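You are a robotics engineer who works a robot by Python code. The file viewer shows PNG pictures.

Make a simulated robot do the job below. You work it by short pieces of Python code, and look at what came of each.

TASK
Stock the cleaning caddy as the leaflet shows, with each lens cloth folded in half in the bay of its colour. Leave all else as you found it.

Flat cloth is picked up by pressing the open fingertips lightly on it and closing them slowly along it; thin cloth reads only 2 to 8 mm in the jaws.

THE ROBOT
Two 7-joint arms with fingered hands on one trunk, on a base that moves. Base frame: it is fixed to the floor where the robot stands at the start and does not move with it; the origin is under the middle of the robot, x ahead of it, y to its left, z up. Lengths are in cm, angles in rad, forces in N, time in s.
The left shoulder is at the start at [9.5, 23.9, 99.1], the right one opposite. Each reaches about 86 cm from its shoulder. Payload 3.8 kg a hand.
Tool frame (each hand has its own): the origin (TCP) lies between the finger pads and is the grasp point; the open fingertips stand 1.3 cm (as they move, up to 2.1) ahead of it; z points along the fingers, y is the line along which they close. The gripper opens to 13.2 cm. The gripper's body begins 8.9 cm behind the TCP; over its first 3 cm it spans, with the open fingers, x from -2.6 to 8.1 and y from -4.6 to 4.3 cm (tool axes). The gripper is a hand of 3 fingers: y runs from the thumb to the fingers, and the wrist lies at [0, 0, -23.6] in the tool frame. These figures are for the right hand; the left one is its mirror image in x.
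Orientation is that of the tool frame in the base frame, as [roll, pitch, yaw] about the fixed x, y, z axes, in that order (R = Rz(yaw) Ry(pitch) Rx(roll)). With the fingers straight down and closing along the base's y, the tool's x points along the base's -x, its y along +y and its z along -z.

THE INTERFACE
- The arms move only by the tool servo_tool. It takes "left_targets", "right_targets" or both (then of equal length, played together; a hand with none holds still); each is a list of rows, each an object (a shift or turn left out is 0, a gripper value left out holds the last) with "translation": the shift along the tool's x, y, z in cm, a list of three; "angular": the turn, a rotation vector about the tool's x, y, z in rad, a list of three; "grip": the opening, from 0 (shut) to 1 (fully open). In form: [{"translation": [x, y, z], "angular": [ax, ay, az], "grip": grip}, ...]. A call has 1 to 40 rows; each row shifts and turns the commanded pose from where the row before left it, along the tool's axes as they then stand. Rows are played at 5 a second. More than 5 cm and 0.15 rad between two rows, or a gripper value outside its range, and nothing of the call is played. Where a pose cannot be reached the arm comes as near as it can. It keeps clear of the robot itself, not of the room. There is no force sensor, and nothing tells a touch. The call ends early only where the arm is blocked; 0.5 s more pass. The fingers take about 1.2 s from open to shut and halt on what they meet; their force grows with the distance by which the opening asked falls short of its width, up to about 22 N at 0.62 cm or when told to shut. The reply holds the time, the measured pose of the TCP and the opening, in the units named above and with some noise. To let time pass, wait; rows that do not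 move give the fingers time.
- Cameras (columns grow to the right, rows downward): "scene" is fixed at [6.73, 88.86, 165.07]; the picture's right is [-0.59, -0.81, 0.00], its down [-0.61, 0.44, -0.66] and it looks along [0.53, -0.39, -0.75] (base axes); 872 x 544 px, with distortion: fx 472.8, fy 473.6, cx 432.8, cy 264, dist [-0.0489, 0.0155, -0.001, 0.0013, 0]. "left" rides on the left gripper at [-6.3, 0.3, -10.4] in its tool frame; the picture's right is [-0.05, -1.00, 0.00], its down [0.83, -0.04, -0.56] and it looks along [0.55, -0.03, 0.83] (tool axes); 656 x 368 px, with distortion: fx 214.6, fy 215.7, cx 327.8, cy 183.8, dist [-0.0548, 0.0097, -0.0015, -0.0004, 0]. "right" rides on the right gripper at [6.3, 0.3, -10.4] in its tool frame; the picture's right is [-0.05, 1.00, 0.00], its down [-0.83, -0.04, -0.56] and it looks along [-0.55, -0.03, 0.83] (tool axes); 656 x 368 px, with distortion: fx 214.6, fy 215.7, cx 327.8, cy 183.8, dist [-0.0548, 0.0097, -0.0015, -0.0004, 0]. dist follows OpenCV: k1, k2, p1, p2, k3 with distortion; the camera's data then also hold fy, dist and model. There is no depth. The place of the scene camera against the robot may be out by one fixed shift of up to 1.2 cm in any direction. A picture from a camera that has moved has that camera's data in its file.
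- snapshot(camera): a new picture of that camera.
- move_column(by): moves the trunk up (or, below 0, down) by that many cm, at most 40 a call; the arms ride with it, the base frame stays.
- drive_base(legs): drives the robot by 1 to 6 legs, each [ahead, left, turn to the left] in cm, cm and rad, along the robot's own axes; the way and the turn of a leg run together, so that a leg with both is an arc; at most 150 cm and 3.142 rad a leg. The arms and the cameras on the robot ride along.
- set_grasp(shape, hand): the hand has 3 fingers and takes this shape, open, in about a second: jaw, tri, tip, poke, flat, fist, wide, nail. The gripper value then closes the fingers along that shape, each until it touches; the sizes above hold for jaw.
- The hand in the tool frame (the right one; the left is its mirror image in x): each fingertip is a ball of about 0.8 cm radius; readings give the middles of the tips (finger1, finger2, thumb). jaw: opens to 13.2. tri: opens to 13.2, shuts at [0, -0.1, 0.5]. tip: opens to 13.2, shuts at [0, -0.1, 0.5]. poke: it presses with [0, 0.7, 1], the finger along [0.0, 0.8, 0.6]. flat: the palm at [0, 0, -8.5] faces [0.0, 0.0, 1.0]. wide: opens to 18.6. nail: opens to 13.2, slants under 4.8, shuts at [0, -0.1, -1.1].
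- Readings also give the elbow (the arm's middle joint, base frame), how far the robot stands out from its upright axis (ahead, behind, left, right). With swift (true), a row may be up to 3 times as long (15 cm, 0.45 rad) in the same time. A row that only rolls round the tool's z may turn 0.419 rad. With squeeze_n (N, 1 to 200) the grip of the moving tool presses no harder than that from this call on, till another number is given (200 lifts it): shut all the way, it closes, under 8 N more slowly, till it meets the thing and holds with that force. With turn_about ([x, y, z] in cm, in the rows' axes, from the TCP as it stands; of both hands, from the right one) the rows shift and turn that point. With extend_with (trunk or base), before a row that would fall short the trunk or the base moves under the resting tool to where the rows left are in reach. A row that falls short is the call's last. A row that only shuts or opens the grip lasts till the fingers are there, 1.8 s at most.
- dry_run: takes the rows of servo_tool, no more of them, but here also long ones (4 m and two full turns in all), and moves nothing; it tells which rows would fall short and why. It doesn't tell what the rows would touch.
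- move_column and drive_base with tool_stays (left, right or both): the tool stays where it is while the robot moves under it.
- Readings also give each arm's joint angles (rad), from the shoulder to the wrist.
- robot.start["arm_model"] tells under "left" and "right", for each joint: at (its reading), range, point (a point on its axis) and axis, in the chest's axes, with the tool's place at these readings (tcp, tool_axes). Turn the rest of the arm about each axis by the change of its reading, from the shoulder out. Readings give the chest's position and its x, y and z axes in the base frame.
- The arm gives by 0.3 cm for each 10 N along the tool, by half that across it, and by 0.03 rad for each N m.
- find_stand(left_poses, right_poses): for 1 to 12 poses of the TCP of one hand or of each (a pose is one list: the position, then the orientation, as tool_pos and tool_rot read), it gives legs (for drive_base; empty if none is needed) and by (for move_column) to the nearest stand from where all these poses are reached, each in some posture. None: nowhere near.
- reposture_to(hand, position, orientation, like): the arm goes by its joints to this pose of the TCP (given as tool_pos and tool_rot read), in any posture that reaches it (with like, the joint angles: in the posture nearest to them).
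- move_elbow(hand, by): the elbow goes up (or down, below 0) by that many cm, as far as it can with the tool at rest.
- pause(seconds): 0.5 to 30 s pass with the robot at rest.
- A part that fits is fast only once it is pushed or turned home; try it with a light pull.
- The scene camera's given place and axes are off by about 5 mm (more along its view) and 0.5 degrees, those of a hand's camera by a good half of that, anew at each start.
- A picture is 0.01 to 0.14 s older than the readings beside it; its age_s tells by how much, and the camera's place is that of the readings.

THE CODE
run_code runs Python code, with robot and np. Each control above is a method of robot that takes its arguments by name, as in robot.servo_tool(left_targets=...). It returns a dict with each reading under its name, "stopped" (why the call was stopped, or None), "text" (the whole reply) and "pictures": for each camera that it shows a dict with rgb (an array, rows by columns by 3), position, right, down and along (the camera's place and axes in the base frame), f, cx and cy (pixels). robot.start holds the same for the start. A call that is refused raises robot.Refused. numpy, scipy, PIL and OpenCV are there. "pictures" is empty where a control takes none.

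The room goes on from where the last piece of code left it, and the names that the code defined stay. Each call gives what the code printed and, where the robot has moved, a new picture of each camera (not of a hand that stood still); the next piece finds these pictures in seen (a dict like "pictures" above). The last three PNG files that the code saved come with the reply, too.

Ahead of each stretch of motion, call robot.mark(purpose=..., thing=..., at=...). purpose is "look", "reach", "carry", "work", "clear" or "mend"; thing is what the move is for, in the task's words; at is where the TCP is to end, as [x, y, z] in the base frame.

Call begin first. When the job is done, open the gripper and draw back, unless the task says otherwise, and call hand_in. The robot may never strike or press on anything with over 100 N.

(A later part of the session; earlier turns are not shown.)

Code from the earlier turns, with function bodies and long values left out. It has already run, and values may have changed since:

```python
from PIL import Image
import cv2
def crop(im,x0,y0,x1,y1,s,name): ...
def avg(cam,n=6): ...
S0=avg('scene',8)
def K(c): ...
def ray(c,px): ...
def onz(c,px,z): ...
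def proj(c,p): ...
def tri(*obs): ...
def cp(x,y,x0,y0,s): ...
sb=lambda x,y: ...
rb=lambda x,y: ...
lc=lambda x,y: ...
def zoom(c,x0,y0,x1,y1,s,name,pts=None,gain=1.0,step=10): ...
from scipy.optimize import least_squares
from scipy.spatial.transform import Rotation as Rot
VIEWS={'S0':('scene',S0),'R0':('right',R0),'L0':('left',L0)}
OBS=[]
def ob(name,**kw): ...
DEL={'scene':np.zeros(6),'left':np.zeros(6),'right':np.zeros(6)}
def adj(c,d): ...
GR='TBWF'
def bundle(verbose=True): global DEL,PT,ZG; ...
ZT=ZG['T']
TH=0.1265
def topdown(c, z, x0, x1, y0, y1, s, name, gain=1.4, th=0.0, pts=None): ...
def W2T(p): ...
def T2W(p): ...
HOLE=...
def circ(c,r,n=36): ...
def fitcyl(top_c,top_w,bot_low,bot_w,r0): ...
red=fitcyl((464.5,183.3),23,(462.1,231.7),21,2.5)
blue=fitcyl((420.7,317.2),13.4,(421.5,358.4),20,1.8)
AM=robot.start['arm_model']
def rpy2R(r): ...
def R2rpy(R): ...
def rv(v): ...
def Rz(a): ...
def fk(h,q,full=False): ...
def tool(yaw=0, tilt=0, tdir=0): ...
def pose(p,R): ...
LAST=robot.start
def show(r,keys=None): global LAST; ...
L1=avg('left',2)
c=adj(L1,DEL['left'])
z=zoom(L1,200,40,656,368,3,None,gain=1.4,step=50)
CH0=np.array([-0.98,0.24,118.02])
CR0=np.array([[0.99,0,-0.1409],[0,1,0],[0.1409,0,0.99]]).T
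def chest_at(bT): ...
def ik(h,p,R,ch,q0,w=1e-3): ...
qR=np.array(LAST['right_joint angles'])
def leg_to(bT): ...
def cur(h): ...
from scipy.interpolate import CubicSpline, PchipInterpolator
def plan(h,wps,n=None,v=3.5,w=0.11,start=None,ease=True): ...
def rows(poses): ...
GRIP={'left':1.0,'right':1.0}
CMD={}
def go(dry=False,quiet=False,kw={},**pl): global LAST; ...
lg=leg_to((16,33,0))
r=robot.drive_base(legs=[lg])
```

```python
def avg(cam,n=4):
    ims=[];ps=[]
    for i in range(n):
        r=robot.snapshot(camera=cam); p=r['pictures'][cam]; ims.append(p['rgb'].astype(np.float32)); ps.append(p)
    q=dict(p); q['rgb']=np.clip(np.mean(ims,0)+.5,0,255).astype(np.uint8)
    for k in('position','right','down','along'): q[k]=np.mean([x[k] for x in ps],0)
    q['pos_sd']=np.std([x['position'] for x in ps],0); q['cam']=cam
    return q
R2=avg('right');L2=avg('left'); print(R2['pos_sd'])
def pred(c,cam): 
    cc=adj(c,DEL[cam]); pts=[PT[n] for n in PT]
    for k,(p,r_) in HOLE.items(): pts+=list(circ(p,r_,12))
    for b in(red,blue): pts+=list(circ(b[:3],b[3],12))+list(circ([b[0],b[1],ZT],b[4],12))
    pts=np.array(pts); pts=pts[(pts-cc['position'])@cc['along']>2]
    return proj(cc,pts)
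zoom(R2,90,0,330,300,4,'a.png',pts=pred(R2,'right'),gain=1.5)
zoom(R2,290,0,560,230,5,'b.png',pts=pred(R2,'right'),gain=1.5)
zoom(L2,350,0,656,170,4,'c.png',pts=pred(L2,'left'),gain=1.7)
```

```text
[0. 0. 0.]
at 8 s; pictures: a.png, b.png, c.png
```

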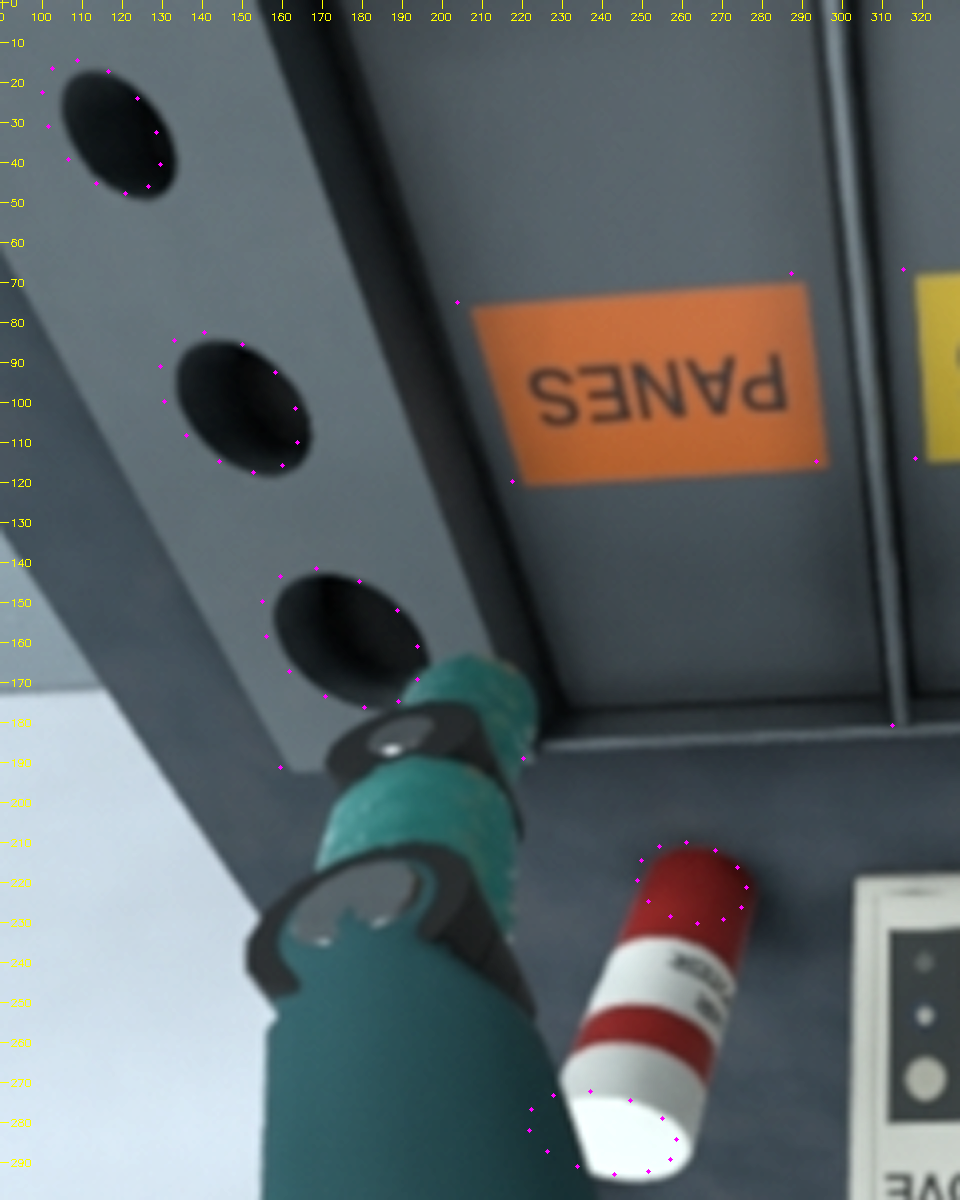

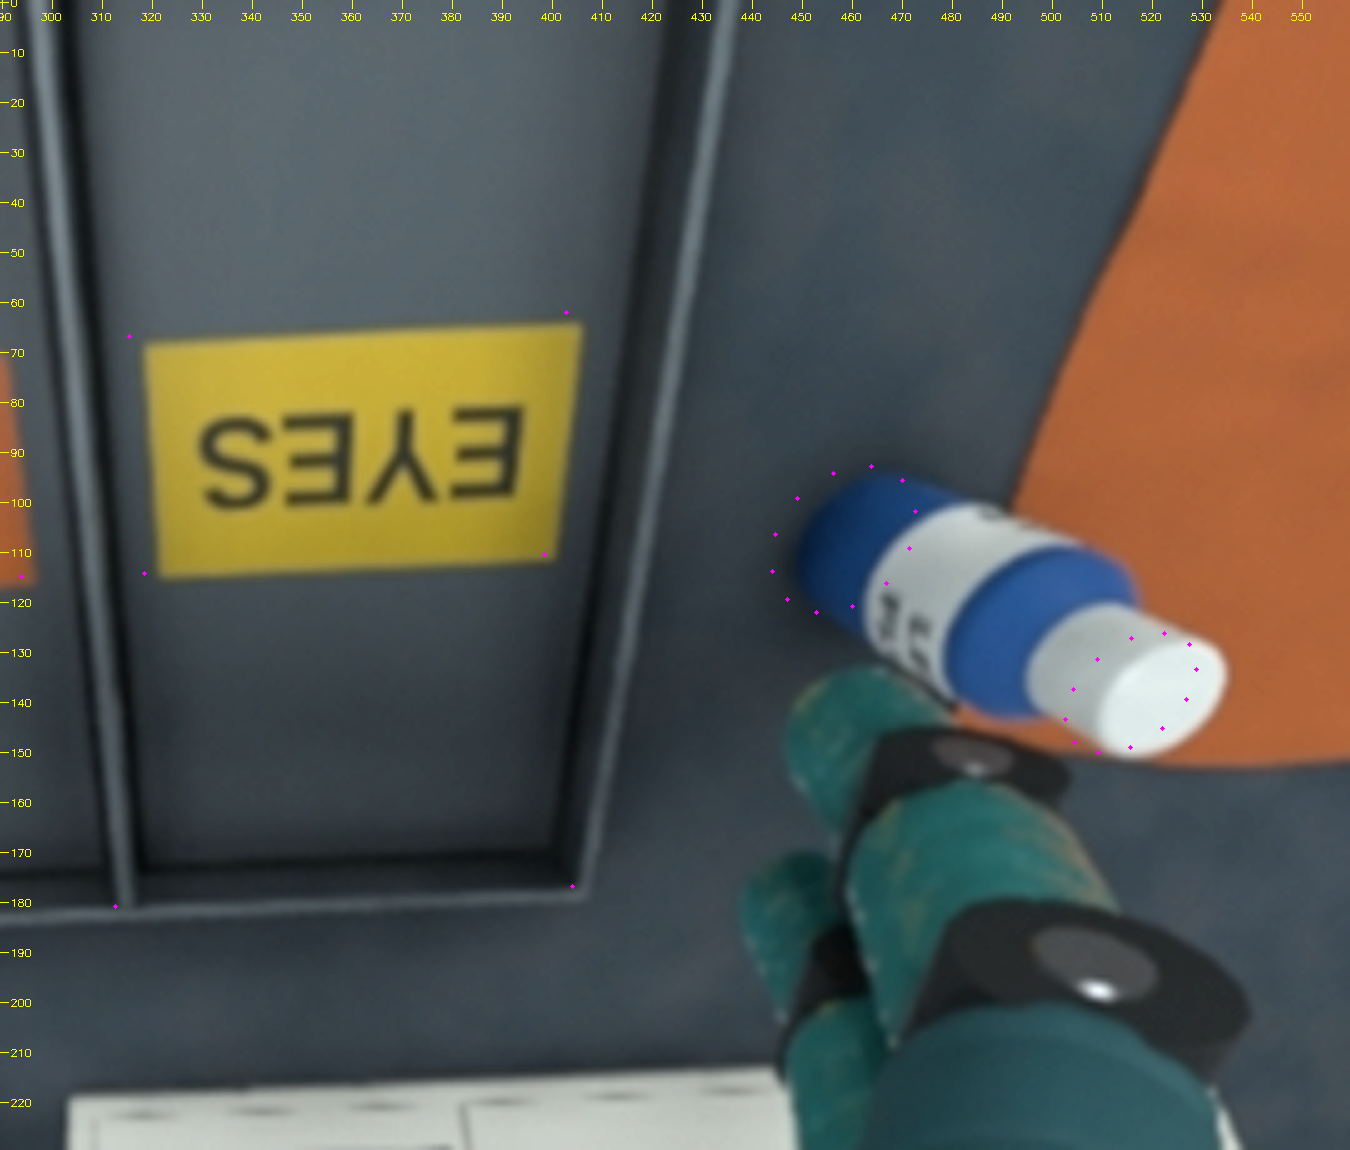

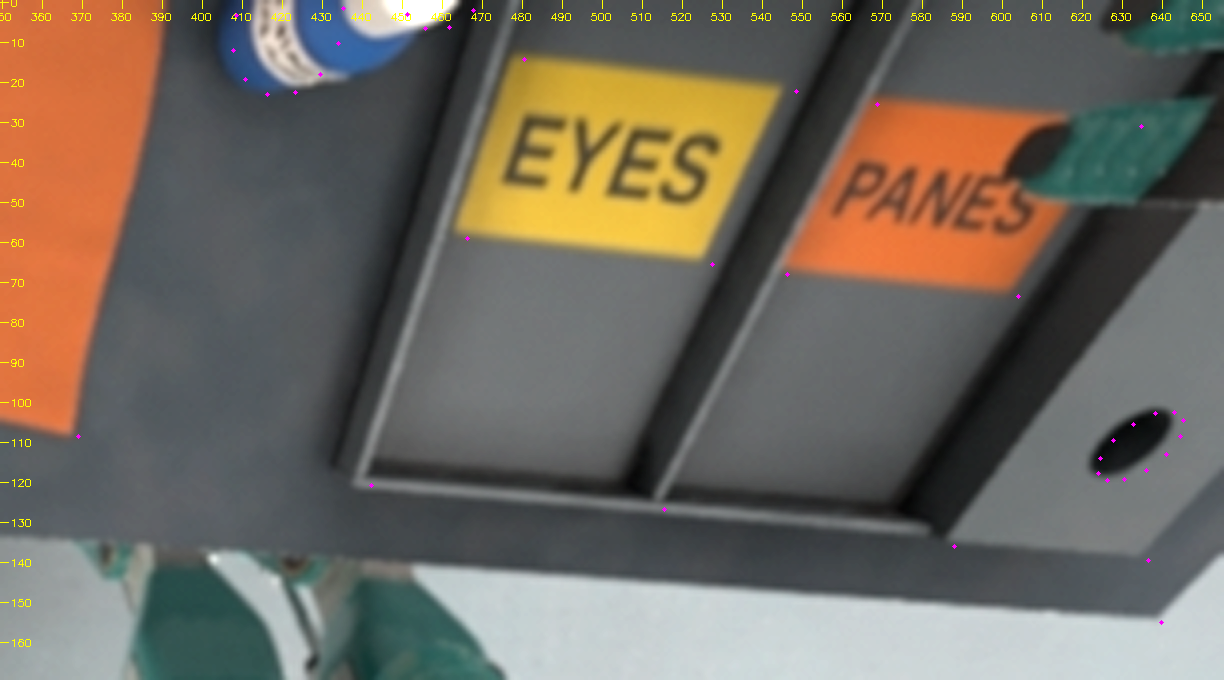

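```python
VIEWS['R2']=('right',R2);VIEWS['L2']=('left',L2)
STAND={'S0':0,'R0':0,'L0':0,'R2':1,'L2':1}
ob('F8',R2=(207.2,76.1),L2=(602.6,72.5)); ob('F3',R2=(290.9,69.7)); ob('F4',R2=(296.8,115.8)); ob('F7',R2=(220.6,121.2))
ob('F6',R2=(318.4,68.1),L2=(525,64.2));ob('F1',R2=(406.1,63.9),L2=(462.8,57.2));ob('F2',R2=(400.6,111.5),L2=(477.6,12.6));ob('F5',R2=(321.5,115.2),L2=(545.4,20.8))
ob('W2',R2=(406.2,178.4));ob('W3',R2=(315,181.6));ob('W1',L2=(439.3,119.8));ob('W4',L2=(513.2,125.8))
ob('B1',R2=(162.3,192.5));ob('B3',L2=(585.7,134.8,1));ob('B2',L2=(635,138.5,1));ob('T1',L2=(638.7,153.6));ob('O1',L2=(367.8,108))
from scipy.ndimage import map_coordinates
def edgepts(c,pts3,cam_adj,sign=1,rng=5,chan=None):
    # sub-pixel edge points near a projected closed curve; sign=+1: brighter outside
    g=c['rgb'].astype(float); g=g.mean(2) if chan is None else g@np.array(chan)
    P2=proj(cam_adj,pts3); ctr=P2.mean(0); out=[]
    for i in range(len(P2)):
        t=P2[(i+1)%len(P2)]-P2[i-1]; n=np.array([t[1],-t[0]]);n/=np.linalg.norm(n)
        if n@(P2[i]-ctr)<0:n=-n
        s=np.arange(-rng,rng+.01,.1); q=P2[i]+s[:,None]*n
        v=map_coordinates(g,[q[:,1],q[:,0]],order=3,mode='nearest'); d=sign*np.gradient(v); k=np.argmax(d)
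        out.append((*q[k],d[k]*10))
    return np.array(out)
CIRC=[] # name, view, edge points
def addc(name,view,p,r_,sign=1,rng=5,keep=None,chan=None):
    t,c=VIEWS[view]; ca=vcam(view); e=edgepts(c,circ(p,r_,24),ca,sign,rng,chan)
    if keep is not None: e=e[[keep(x) for x in e]]
    e=e[e[:,2]>.4*np.median(e[:,2])]; CIRC.append((name,view,e[:,:2])); return e
OFF={0:np.zeros(3),1:np.zeros(3)}; PIV=np.array([45,35,0.])
def s2w(p,o): return (Rz(o[2])@(np.array(p,float)-PIV).T).T+PIV+np.array([o[0],o[1],0])
def w2s(p,o): return (Rz(-o[2])@(np.array(p,float)-PIV-np.array([o[0],o[1],0])).T).T+PIV
def movecam(c,o):
    q=dict(c);R=Rz(o[2]);q['position']=s2w(c['position'],o)
    for k in('right','down','along'): q[k]=R@c[k]
    return q
VD={}
def vcam(v,D=None,O=None,V=None):
    D=D or DEL;O=O or OFF;V=VD if V is None else V;t,c=VIEWS[v]; c=adj(c,D[t]+V.get(v,np.zeros(6)))
    return c if t=='scene' else movecam(c,O[STAND[v]])
def rays(c,px):
    u=cv2.undistortPointsIter(np.array(px,float).reshape(-1,1,2),K(c),np.array(c['dist'],float),None,None,(3,30,1e-9))[:,0]
    return u[:,:1]*c['right']+u[:,1:]*c['down']+c['along']
def onzs(c,px,z):
    d=rays(c,px); return c['position']+d*((z-c['position'][2])/d[:,2])[:,None]
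CI={'Bred':np.r_[HOLE['red'][0],2.7],'Bblue':np.r_[HOLE['blue'][0],2.02],'Btube':np.r_[HOLE['tube'][0],1.42],'red':red[:4].copy(),'blue':blue[:4].copy()}
OFF[1]=np.array([-.15,-.4,0])
for n in('Bred','Bblue','Btube'):
    addc(n,'S0',CI[n][:3],CI[n][3],1,2.5)
    addc(n,'R2',CI[n][:3],CI[n][3],1,3,keep=lambda e:e[1]<165 or e[0]<183)
addc('Btube','L2',CI['Btube'][:3],1.42,1,3)
addc('red','S0',red[:3],2.55,-1,1.5);addc('blue','S0',blue[:3],1.15,-1,1.5)
addc('red','R2',red[:3],2.55,-1,3,keep=lambda e:e[0]>238);addc('blue','R2',blue[:3],1.15,-1,3)
def bundle(verbose=True):
    global DEL,PT,ZG,OFF,CI,VD
    names=sorted({o[0] for o in OBS}); cn=sorted({c[0] for c in CIRC}); sts=[k for k in OFF if k>0]; hv=[v for v in VIEWS if VIEWS[v][0]!='scene']
    x0=list(DEL['scene'])+list(DEL['left'])+list(DEL['right'])+[ZG[g] for g in GR]
    for n in names:
        if n in PT: x0+=list(PT[n])
        else:
            o=[o for o in OBS if o[0]==n][0]; x0+=list(onz(vcam(o[1]),o[2],ZG.get(n[0],86)))
    for n in cn: x0+=list(CI[n])
    for k in sts: x0+=list(OFF[k])
    for v in hv: x0+=list(VD.get(v,np.zeros(6)))
    def unpack(x):
        D={'scene':x[0:6],'left':x[6:12],'right':x[12:18]}; Z=dict(zip(GR,x[18:22]));i=22;Pn={};C={};O={0:np.zeros(3)};V={}
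        for n in names: Pn[n]=x[i:i+3];i+=3
        for n in cn: C[n]=x[i:i+4];i+=4
        for k in sts: O[k]=x[i:i+3];i+=3
        for v in hv: V[v]=x[i:i+6];i+=6
        return D,Z,Pn,C,O,V
    def res(x):
        D,Z,Pn,C,O,V=unpack(x); r=[]
        cams={k:vcam(k,D,O,V) for k in VIEWS}
        for v in VIEWS:
            oo=[o for o in OBS if o[1]==v]
            if oo: r+=list(((proj(cams[v],[Pn[o[0]] for o in oo]).reshape(-1,2)-np.array([o[2] for o in oo]))/np.array([o[3] for o in oo])[:,None]).ravel())
        for n,v,e in CIRC:
            c=cams[v];q=onzs(c,e,C[n][2]); sc=np.linalg.norm(c['position']-C[n][:3])/c['f']
            r+=list((np.linalg.norm(q[:,:2]-C[n][:2],axis=1)-C[n][3])/sc/1.0)
        for n in cn:
            if n[0]=='B': r.append((C[n][2]-Z['B'])/.02)
        for n in names:
            if n[0] in GR: r.append((Pn[n][2]-Z[n[0]])/.02)
            if n[0]=='O': r.append((Pn[n][2]-Z['T']-.3)/.3)
        r+=list(D['scene']/np.array([.7,.7,.9,.007,.007,.007]))
        for k in('left','right'): r+=list(D[k]/np.array([.2,.2,.3,.004,.004,.004]))
        for k in sts: r+=list(O[k]/np.array([.6,.6,.01]))
        for v in hv: r+=list(V[v]/np.array([.05,.05,.05,.002,.002,.002]))
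        def perp(a,b,c):
            u=(Pn[a]-Pn[b])[:2];w=(Pn[c]-Pn[b])[:2]; r.append(u@w/np.linalg.norm(u)/np.linalg.norm(w)/.003)
        perp('B1','B2','B3');perp('B2','B3','B4');perp('B3','B4','B1');perp('W2','W1','W4');perp('W1','W2','W3');perp('W2','W3','W4')
        return np.array(r)
    s=least_squares(res,np.array(x0,float),loss='soft_l1',f_scale=2,x_scale='jac',max_nfev=25)
    DEL,ZG,PT,C,OFF,VD=unpack(s.x); CI.update(C)
    if verbose:
        cov=np.linalg.inv(s.jac.T@s.jac); print('cost',s.cost,len(s.fun),'zsd',np.sqrt(np.diag(cov))[18:22])
        for k in DEL: print(k,DEL[k][:3],np.degrees(DEL[k][3:]))
        print({k:round(float(v),2) for k,v in ZG.items()},{k:np.round(v,4).tolist() for k,v in OFF.items()})
        for n in cn: print(n,CI[n],W2T(CI[n][:3]))
        for n,v,px,s_ in OBS:
            e=proj(vcam(v),PT[n])-px
            if np.abs(e).max()>.7: print('res',n,v,e)
bundle()
```

```text
cost 17.015368081109564 432 zsd [0.32 0.29 0.29 0.3 ]
scene [ 0.39 -0.46  0.19] [0.43 0.2  0.16]
left [-0.17  0.03  0.06] [-0.11 -0.08 -0.2 ]
right [-0.11  0.02  0.07] [ 0.15 -0.17 -0.01]
{'T': 85.24, 'B': 88.72, 'W': 87.87, 'F': 85.97} {0: [0.0, 0.0, 0.0], 1: [-0.1068, -0.3162, -0.0011]}
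Bblue [48.61 21.42 88.72  1.97] [50.92 15.12 88.72]
Bred [56.47 22.41 88.72  2.66] [58.85 15.11 88.72]
Btube [41.72 20.55 88.72  1.37] [43.98 15.12 88.72]
blue [47.28 61.08 96.39  1.17] [54.6  54.63 96.39]
red [70.05 32.77 98.23  2.55] [73.62 23.68 98.23]
res O1 S0 [ 0.72 -1.36]
at 8 s; pictures: none, as the robot has not moved
```

```python
ST=1; ZT=ZG['T']
def S(p): return w2s(p,OFF[ST])      # world -> present readings' frame
def TS(p): return S(T2W(p))
Rr=tool(TH)
g=S([CI['red'][0],CI['red'][1],97.4])-Rr[:,1]*0.06
robot.mark(purpose='reach',thing='red bottle',at=g.tolist())
pl=plan('right',[(g+[-3,2,6.5],Rr,.66),(g+[0,0,3.8],Rr,.62),(g,Rr,.62)],v=3.0)
go(right=pl,dry=True)
r=go(right=pl)
```

```text
every row is in reach
right fingertips at the last pose, as now bent (base frame): [[68.0, 40.2, 96.8], [70.4, 40.6, 96.8], [71.1, 25.6, 96.9]]
t 11.2 stopped: None
left W [ 34.45  71.9  113.06] T [ 43.25  66.98 113.06] rot [-3.14, 0.0, -3.009] w 13.2 q [0.859, 1.744, -0.119, 2.217, -1.044, 1.881, -0.654] elbow [12.88, 90.16, 126.26] tips [[-1.26, 7.4, 0.5], [1.16, 7.4, 0.54], [-0.03, -7.55, 0.32]]
right W [70.25 33.12 97.36] T [73.87 23.99 97.36] rot [-3.141, 0.002, -3.014] w 8.12 q [1.649, 0.567, -1.246, 1.028, 1.573, -1.595, -0.771] elbow [49.9, 10.83, 120.25] tips [[1.17, 4.79, 0.51], [-1.18, 4.74, 0.58], [0.0, -5.03, 0.4]]
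base [11.6, 34.42, 0.132] out [63.0, 28.0, 61.9, 34.9] chest [10.22, 34.08, 118.07] [[0.9816, 0.1307, -0.139], [-0.132, 0.9912, -0.0001], [0.1378, 0.0184, 0.9903]] [-47.8, 0.4]
at 11 s; pictures: scene, right
```

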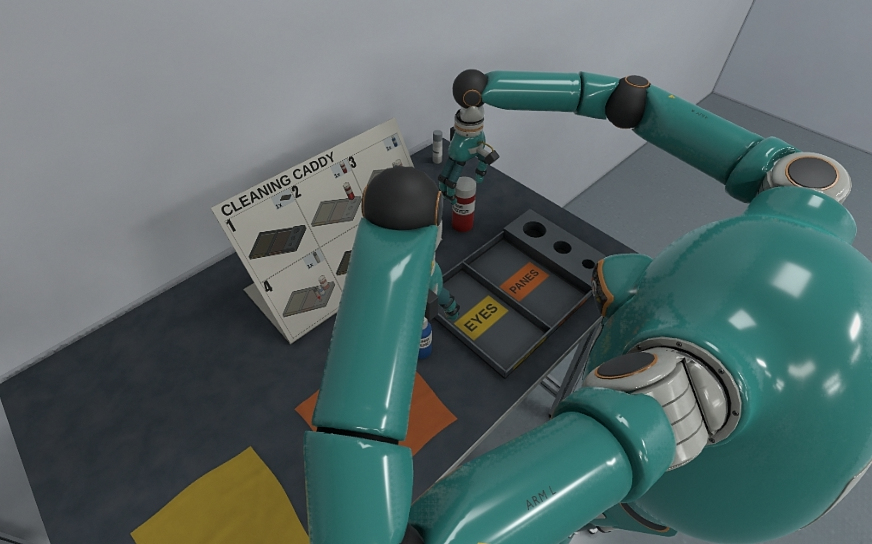

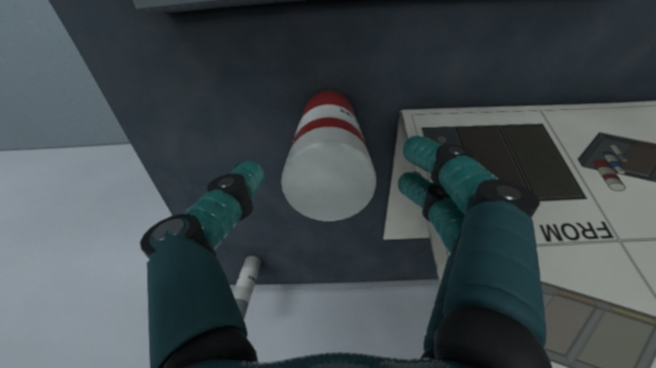

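```python
R3=avg('right'); VIEWS['R3']=('right',R3); STAND['R3']=1
c=vcam('R3'); b=CI['red']
pts=np.r_[circ(b[:3],b[3],24),circ([b[0],b[1],ZT],2.5,24),[PT['B1'],PT['T2']],circ([94.48,22.03,ZT],1.25,12)]
zoom(R3,200,60,460,330,4,'a.png',pts=proj(c,pts),gain=1.5)
```

```text
at 11 s; pictures: a.png
```

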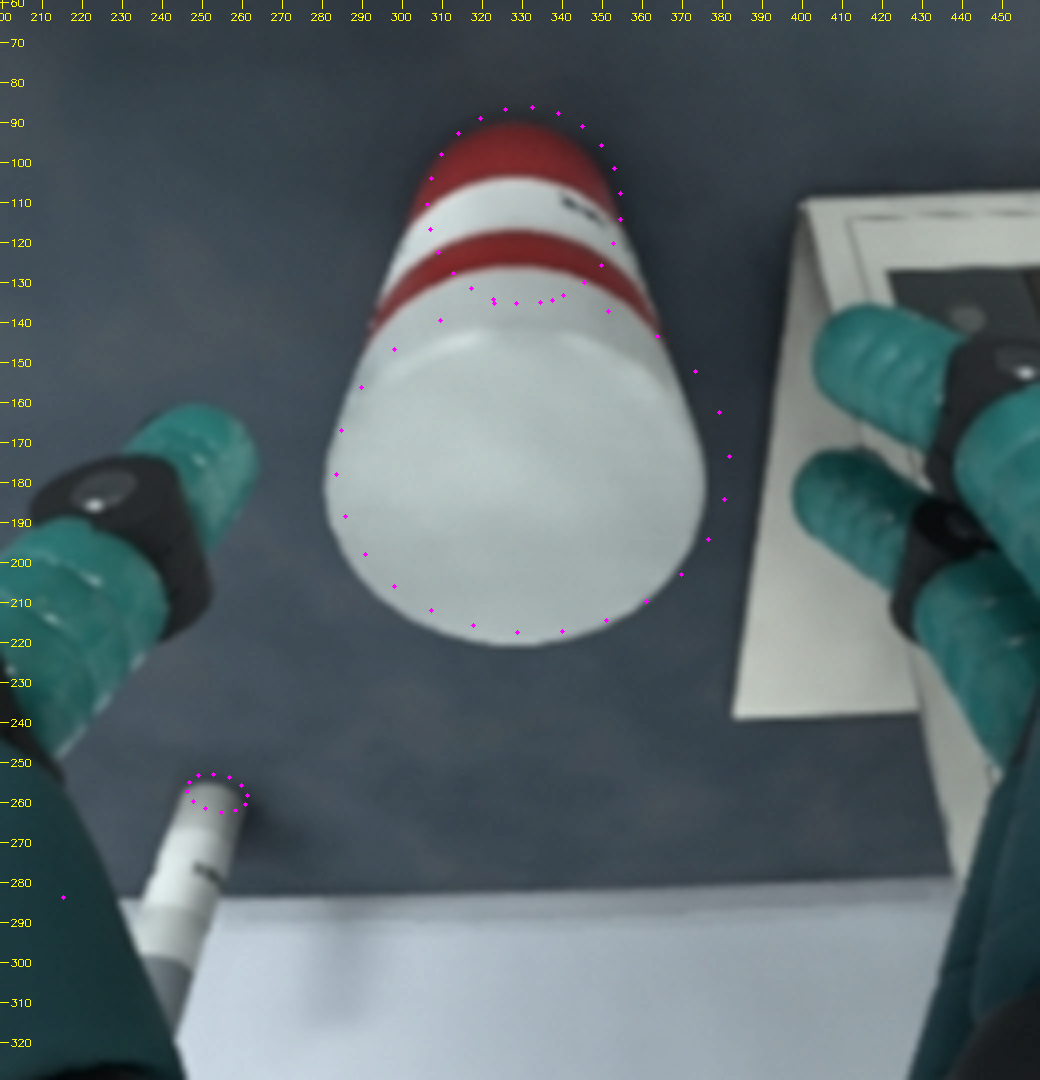

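```python
for z in(97.9,98.2,98.5):
    q=onzs(c,[(280.7,181),(376.2,181),(328.5,220.8),(329,141.5),(296,209),(361,209)],z)
    A=np.c_[2*q[:,:2],np.ones(len(q))];s=np.linalg.lstsq(A,(q[:,:2]**2).sum(1),rcond=None)[0];print(z,s[:2],np.sqrt(s[2]+s[:2]@s[:2]),W2T([s[0],s[1],z]))
print('bottom near edge',W2T(onz(c,(329,90),ZT)))
print('tube bottom near edge',W2T(onz(c,(252.5,254.8),ZT)))
print('TCP world',W2T(s2w(cur('right')[0],OFF[1])))
# where do the fingertips appear against the readings?
p,R=cur('right')
for t in LAST['right_fingertips']: print(proj(c,s2w(p+R@np.array(t),OFF[1])))
```

```text
97.9 [70.55 32.59] 2.58198677336708 [74.1  23.43 97.9 ]
98.2 [70.35 32.58] 2.5025000129355637 [73.9  23.44 98.2 ]
98.5 [70.15 32.56] 2.423013252504903 [73.7  23.45 98.5 ]
bottom near edge [71.45 23.62 85.24]
tube bottom near edge [95.69  9.92 85.24]
TCP world [73.72 23.67 97.36]
[418.56 147.35]
[410.45 182.66]
[246.47 174.45]
at 11 s; pictures: none, as the robot has not moved
```

```python
g=TS([73.92,23.40,97.35])
p0,R0_=cur('right')
pl=[(p0,R0_,.62),(g,Rr,.52),(g,Rr,.44),(g,Rr,0.0)]
r=go(right=pl,kw=dict(squeeze_n=16))
```

```text
t 13.2 stopped: None
left W [ 34.45  71.89 113.04] T [ 43.24  66.97 113.04] rot [-3.14, 0.0, -3.009] w 13.2 q [0.859, 1.744, -0.119, 2.217, -1.044, 1.881, -0.654] elbow [13.07, 89.8, 126.29] tips [[-1.26, 7.4, 0.5], [1.16, 7.4, 0.54], [-0.03, -7.55, 0.32]]
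right W [70.43 32.97 97.37] T [74.03 23.82 97.37] rot [3.141, 0.0, -3.014] w 4.54 q [1.649, 0.565, -1.246, 1.016, 1.573, -1.595, -0.782] elbow [49.9, 10.83, 120.25] tips [[1.19, 3.07, 0.48], [-1.2, 3.14, 0.54], [-0.06, -2.98, 0.47]]
base [11.59, 34.42, 0.132] out [63.2, 28.0, 61.9, 34.9] chest [10.22, 34.07, 118.06] [[0.9816, 0.1308, -0.1392], [-0.132, 0.9912, 0.0], [0.138, 0.0183, 0.9903]] [-47.8, 0.4]
at 13 s; pictures: scene, right
```

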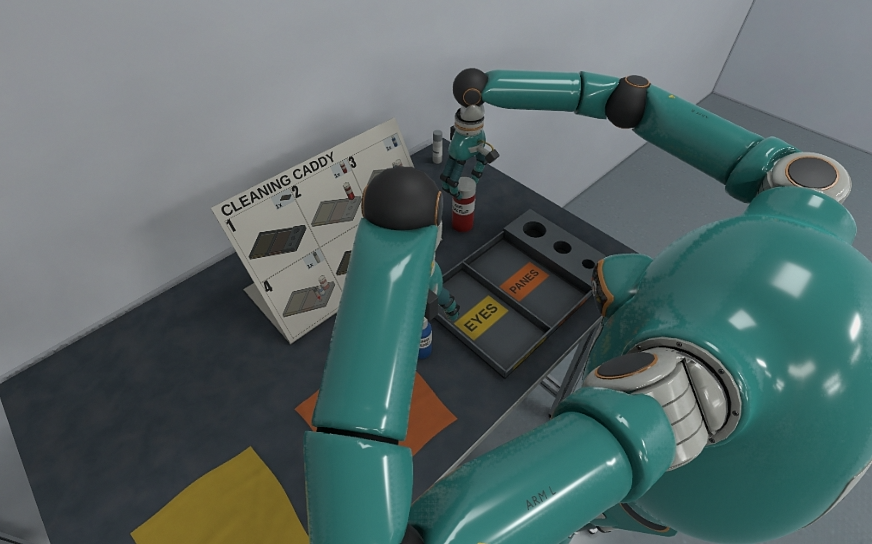

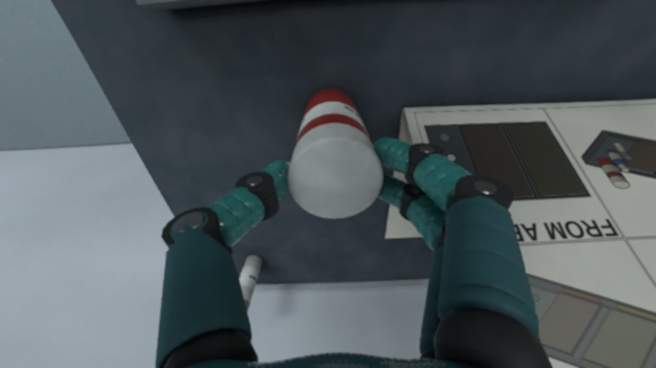

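```python
p0,_=cur('right')
h=S([*CI['Bred'][:2],102.0])
robot.mark(purpose='carry',thing='red bottle',at=[h[0],h[1],98.0])
pl=plan('right',[(p0+[-.3,-.2,3.5],Rr,None),(p0*.5+h*.5+[0,0,3.8],Rr,None),(h,Rr,None)],v=2.5)
r=go(right=pl)
def look(name,cam):
    v=avg(cam); VIEWS[name]=(cam,v); STAND[name]=ST; return v
R4=look('R4','right');S4=avg('scene')
c=vcam('R4');SC=adj(S0,DEL['scene'])
tw=s2w(cur('right')[0],OFF[ST]); bot=tw+[0,0,-12.12]
pts=np.r_[circ(bot,2.5,24),circ(CI['Bred'][:3],CI['Bred'][3],24),circ(CI['Bblue'][:3],CI['Bblue'][3],24),[PT['B1'],PT['B4'],PT['F7']]]
zoom(R4,230,0,450,230,5,'a.png',pts=proj(c,pts),gain=1.5)
zoom(S4,500,160,590,260,10,'b.png',pts=proj(SC,pts),gain=1.5)
```

```text
t 15.9 stopped: None
left W [ 34.45  71.9  113.05] T [ 43.25  66.98 113.05] rot [-3.14, 0.0, -3.009] w 13.2 q [0.859, 1.745, -0.117, 2.217, -1.044, 1.88, -0.654] elbow [12.81, 89.78, 126.43] tips [[-1.26, 7.4, 0.5], [1.16, 7.4, 0.54], [-0.03, -7.55, 0.32]]
right W [ 56.56  22.52 101.96] T [ 58.95  15.2  101.96] rot [-3.141, -0.005, -3.011] w 0.01 q [1.574, 1.093, -1.157, 1.89, 1.716, -1.635, -0.421] elbow [45.72, -5.2, 123.42] tips [[1.24, 0.64, 0.5], [-1.28, 0.61, 0.42], [-0.05, -0.45, 0.42]]
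base [11.59, 34.42, 0.132] out [47.9, 28.0, 61.9, 49.7] chest [10.24, 34.08, 118.05] [[0.9815, 0.1307, -0.1401], [-0.132, 0.9912, 0.0], [0.1389, 0.0185, 0.9901]] [-47.8, 0.4]
at 16 s; pictures: scene, right, a.png, b.png
```

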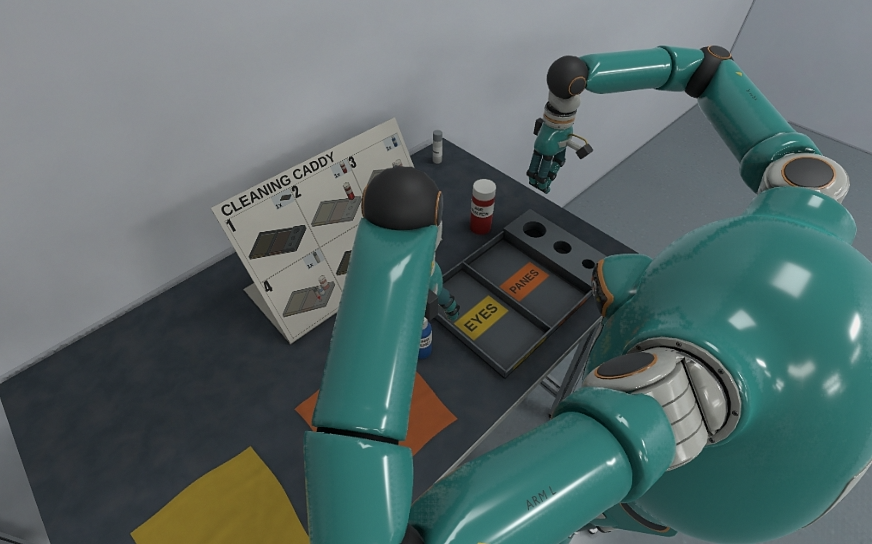

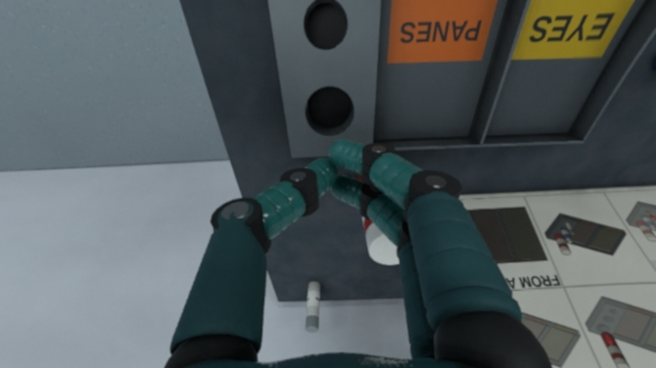

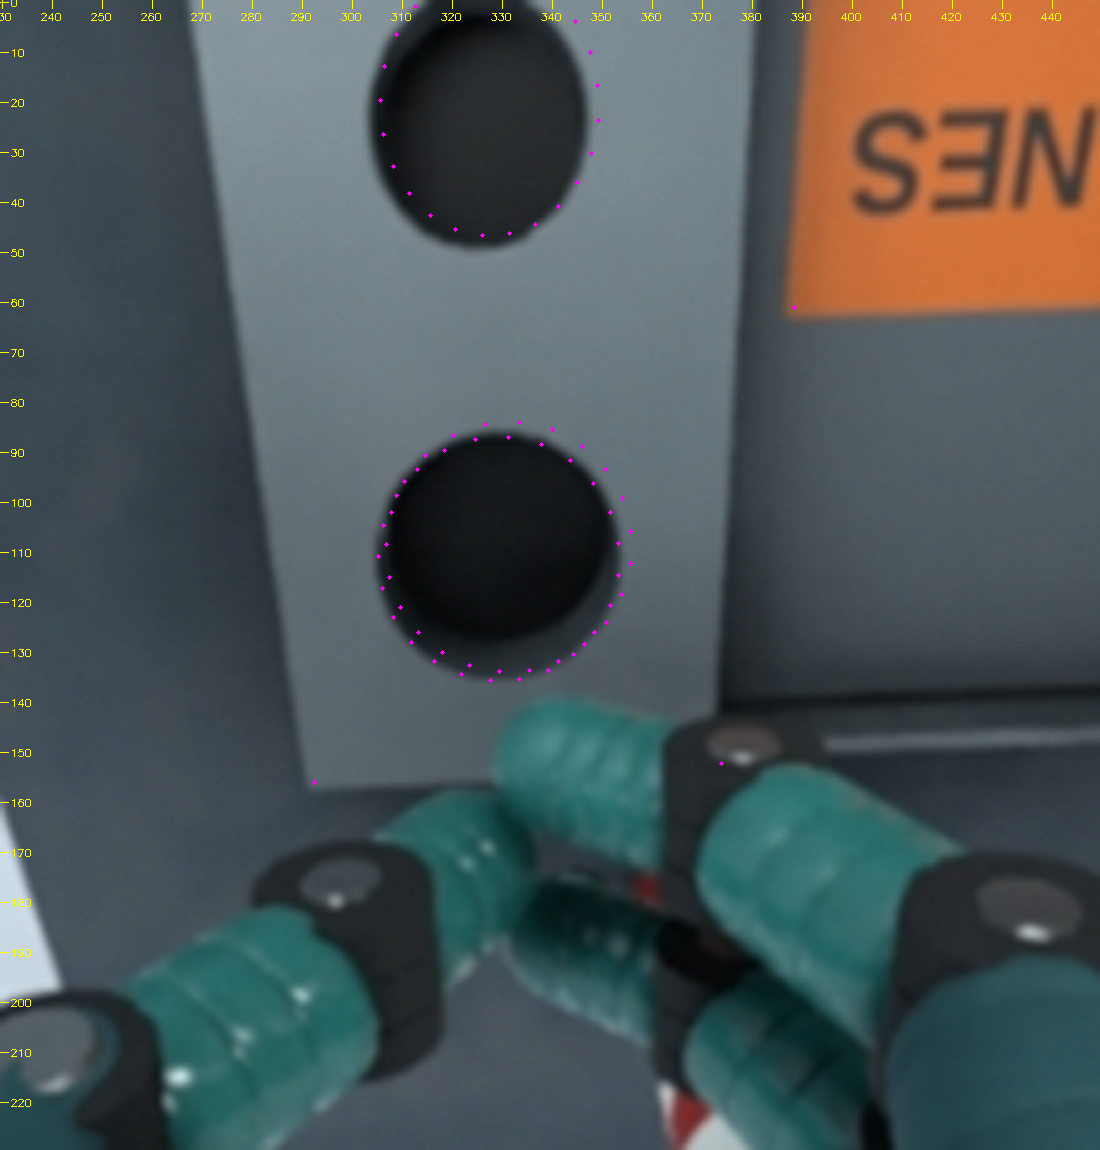

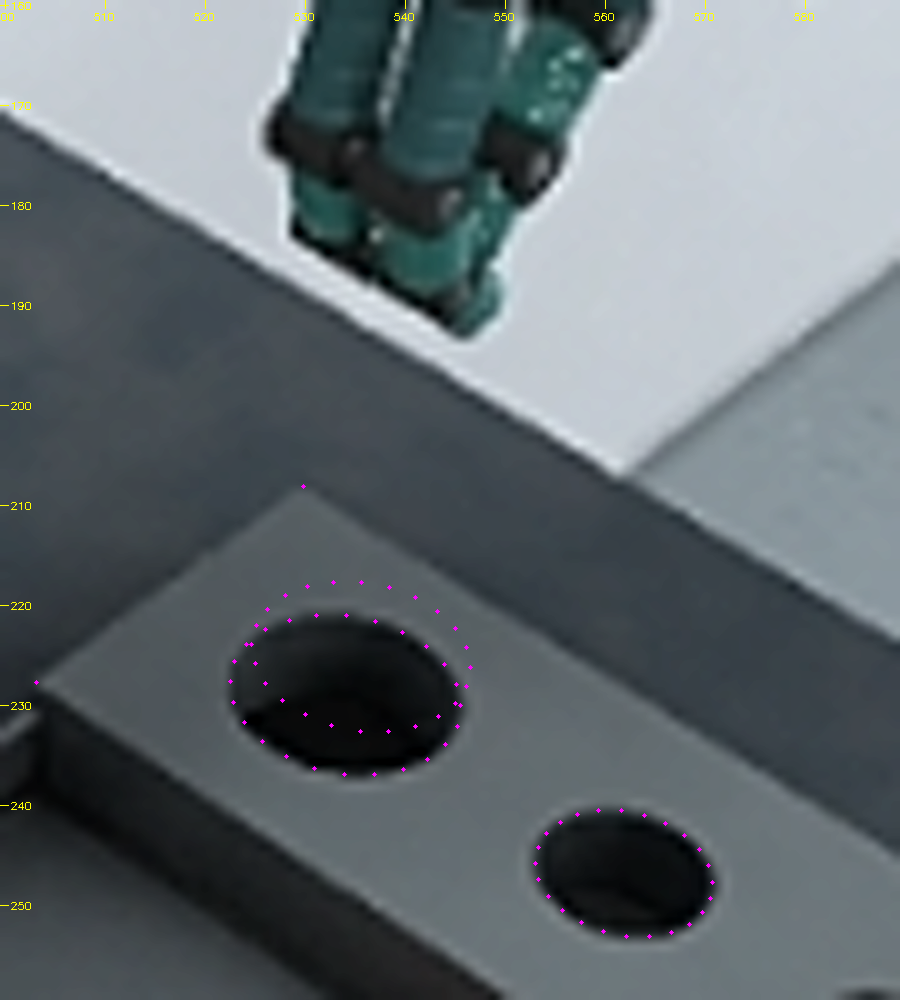

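```python
addc('Bred','R4',CI['Bred'][:3],CI['Bred'][3],1,3.5); addc('Bblue','R4',CI['Bblue'][:3],CI['Bblue'][3],1,3.5,keep=lambda e:e[1]>3)
ob('B1',R4=(291,157.8));ob('F7',R4=(386.6,63.2))
bundle(); ZT=ZG['T'];SC=adj(S0,DEL['scene'])
zoom(S4,450,165,520,245,12,'a.png',gain=1.4)
zoom(R4,260,170,440,340,6,'b.png',gain=1.4)
```

```text
cost 19.037429359809167 490 zsd [0.26 0.23 0.23 0.24]
scene [ 0.2  -0.3  -0.38] [0.45 0.13 0.12]
left [-0.25  0.02  0.02] [-0.1  -0.05 -0.28]
right [-0.22  0.02  0.12] [ 0.15 -0.13 -0.07]
{'T': 84.98, 'B': 88.48, 'W': 87.63, 'F': 85.72} {0: [0.0, 0.0, 0.0], 1: [-0.127, -0.0169, -0.0016]}
Bblue [48.76 21.43 88.48  1.99] [51.08 15.11 88.48]
Bred [56.69 22.43 88.48  2.68] [59.06 15.1  88.48]
Btube [41.82 20.55 88.48  1.38] [44.08 15.11 88.48]
blue [47.35 61.4  96.22  1.18] [54.72 54.93 96.22]
red [70.31 32.93 98.1   2.57] [73.91 23.79 98.1 ]
res O1 S0 [ 0.7  -1.37]
at 16 s; pictures: a.png, b.png
```

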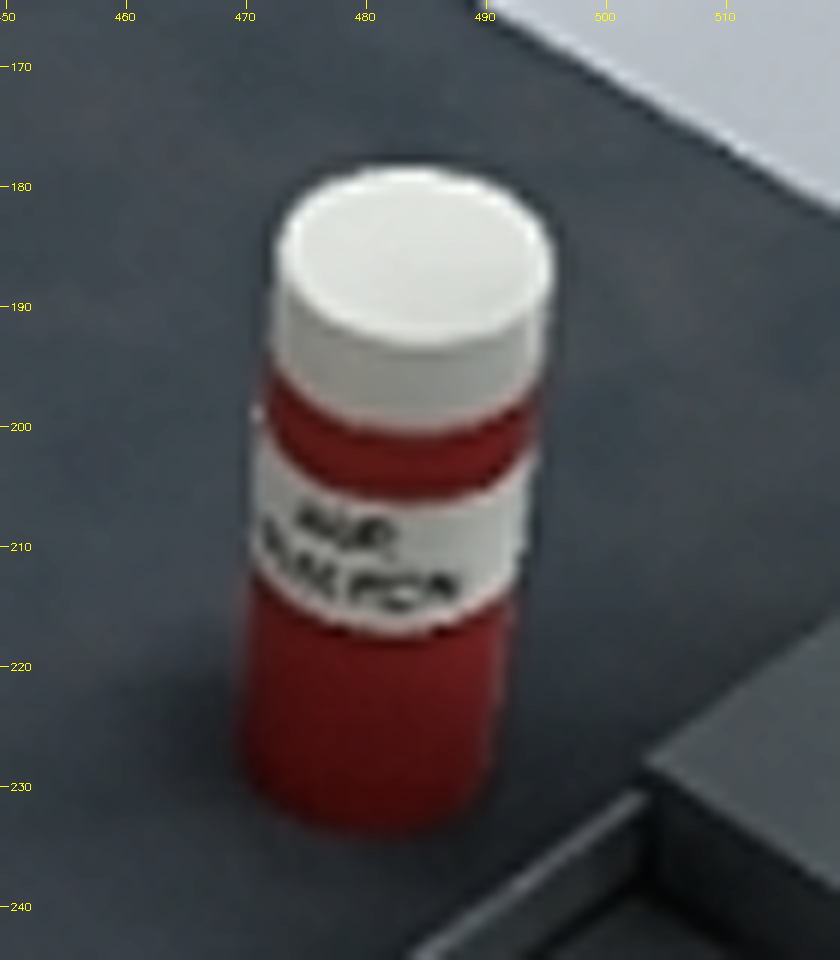

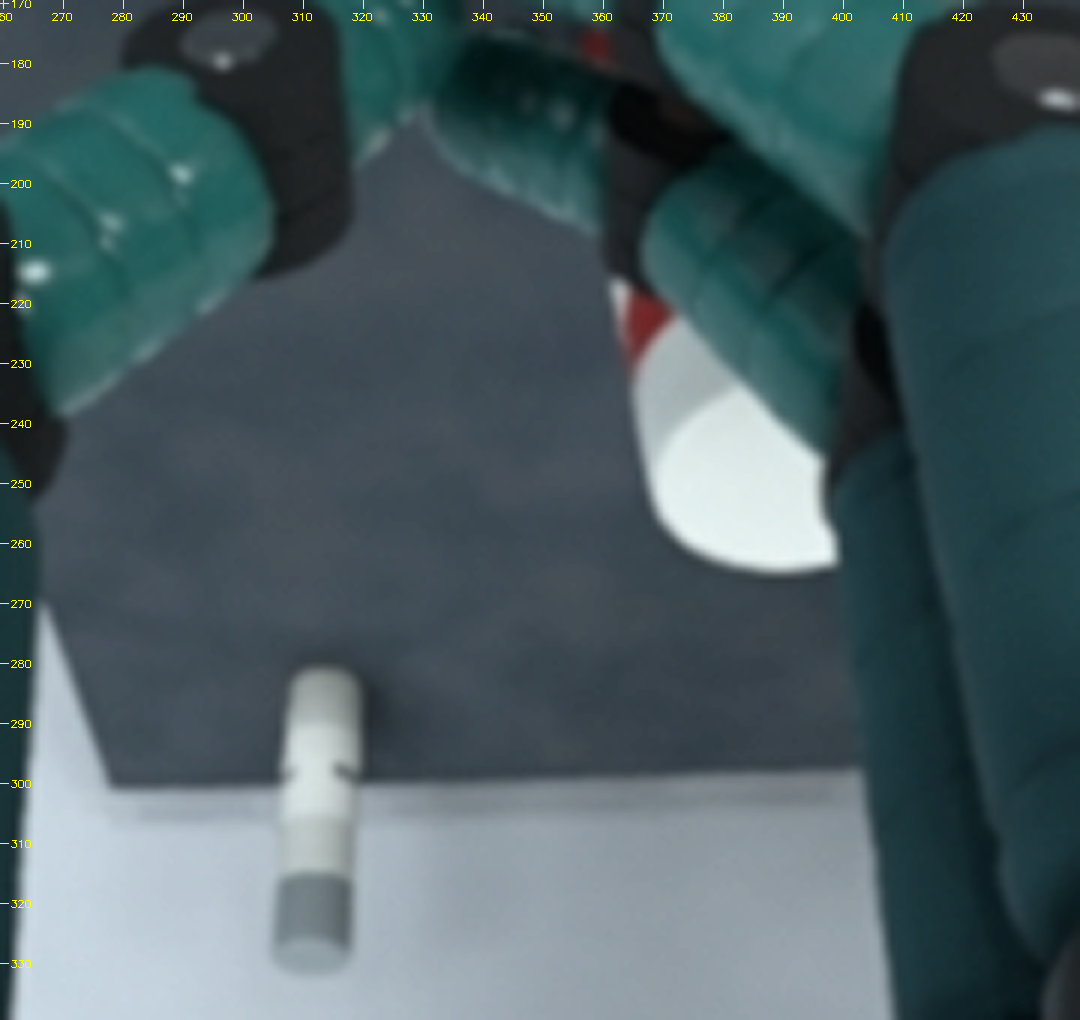

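```python
import inspect
ob('T2',R4=(277.8,300.9))
ob('tubetop',S0=(437.2,132.1),R0=(412.2,348.3),R4=(311.3,328.6))
PT['tubetop']=np.array([94.6,22,94.5])
CIRC.append(('red','R3',np.array([(280.7,181),(376.2,181),(328.5,220.8),(329,141.5),(296,209),(361,209),(287,199.5),(370.5,199.5),(310,217.3),(347,217.3)])))
VIEWS['S4']=('scene',S4);STAND['S4']=0
p=onz(SC,(484.2,185.8),98.1); CI['red2']=np.r_[p,2.55]
addc('red2','S4',p,2.55,-1,1.5)
CIRC.append(('red2','R4',np.array([(368.3,250),(371,242),(377,237),(370,257),(376,262),(388,264.6),(397,264)])))
bundle(); ZT=ZG['T'];SC=adj(S0,DEL['scene']); print(PT['tubetop'],W2T(PT['tubetop']))
x=fitcyl((484.2,185.8),23.2,(480.3,234.3),21.2,2.5)
```

```text
cost 23.84693894556111 539 zsd [0.25 0.23 0.23 0.23]
scene [ 0.11 -0.33 -0.56] [0.41 0.13 0.12]
left [-0.27  0.01  0.02] [-0.09 -0.07 -0.26]
right [-0.25  0.02  0.13] [ 0.14 -0.14 -0.08]
{'T': 84.87, 'B': 88.41, 'W': 87.55, 'F': 85.64} {0: [0.0, 0.0, 0.0], 1: [-0.1029, 0.0554, -0.0009]}
Bblue [48.8  21.44 88.41  1.99] [51.11 15.11 88.41]
Bred [56.74 22.45 88.41  2.68] [59.12 15.11 88.41]
Btube [41.84 20.55 88.41  1.38] [44.1  15.11 88.41]
blue [47.39 61.47 96.16  1.18] [54.77 55.   96.16]
red [70.56 32.86 97.93  2.57] [74.14 23.7  97.93]
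red2 [67.21 29.85 97.93  2.6 ] [70.44 21.13 97.93]
res O1 S0 [ 0.75 -1.41]
[95.3  22.12 94.25] [97.33  9.92 94.25]
[67.42 29.63 97.71  2.62  2.6 ] [70.62 20.88 97.71] [ 0.16  0.02 -0.   -0.18 -0.02  0.01]
at 16 s; pictures: none, as the robot has not moved
```

```python
g=S([*CI['red2'][:2],93.4])-Rr[:,1]*0.03
robot.mark(purpose='mend',thing='red bottle',at=g.tolist())
p0,_=cur('right')
pl=plan('right',[(p0*.4+g*.6+[0,0,5.3],Rr,.55),(g+[0,0,7.5],Rr,.62),(g+[0,0,4],Rr,.62),(g,Rr,.62)],v=2.2)
r=go(right=pl)
R5=look('R5','right');c=vcam('R5');b=CI['red2']
zoom(R5,190,30,470,330,4,'a.png',pts=proj(c,np.r_[circ(b[:3],2.57,24),circ([b[0],b[1],ZT],2.5,24)]),gain=1.5)
```

```text
t 18.8 stopped: None
left W [ 34.45  71.9  113.06] T [ 43.25  66.98 113.06] rot [-3.14, 0.0, -3.009] w 13.2 q [0.857, 1.751, -0.112, 2.217, -1.04, 1.88, -0.656] elbow [12.81, 89.72, 126.27] tips [[-1.26, 7.4, 0.5], [1.16, 7.4, 0.54], [-0.03, -7.55, 0.32]]
right W [67.37 29.8  93.38] T [70.59 21.06 93.38] rot [3.141, 0.004, -3.019] w 8.1 q [1.562, 0.71, -1.281, 1.295, 1.56, -1.52, -0.658] elbow [49.49, 5.63, 118.14] tips [[1.21, 4.93, 0.56], [-1.2, 4.81, 0.63], [-0.03, -5.04, 0.46]]
base [11.59, 34.42, 0.132] out [59.7, 28.0, 61.9, 40.1] chest [10.33, 34.14, 118.1] [[0.9811, 0.1307, -0.1426], [-0.132, 0.9912, 0.0], [0.1413, 0.0188, 0.9898]] [-47.8, 0.4]
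at 19 s; pictures: scene, right, a.png
```

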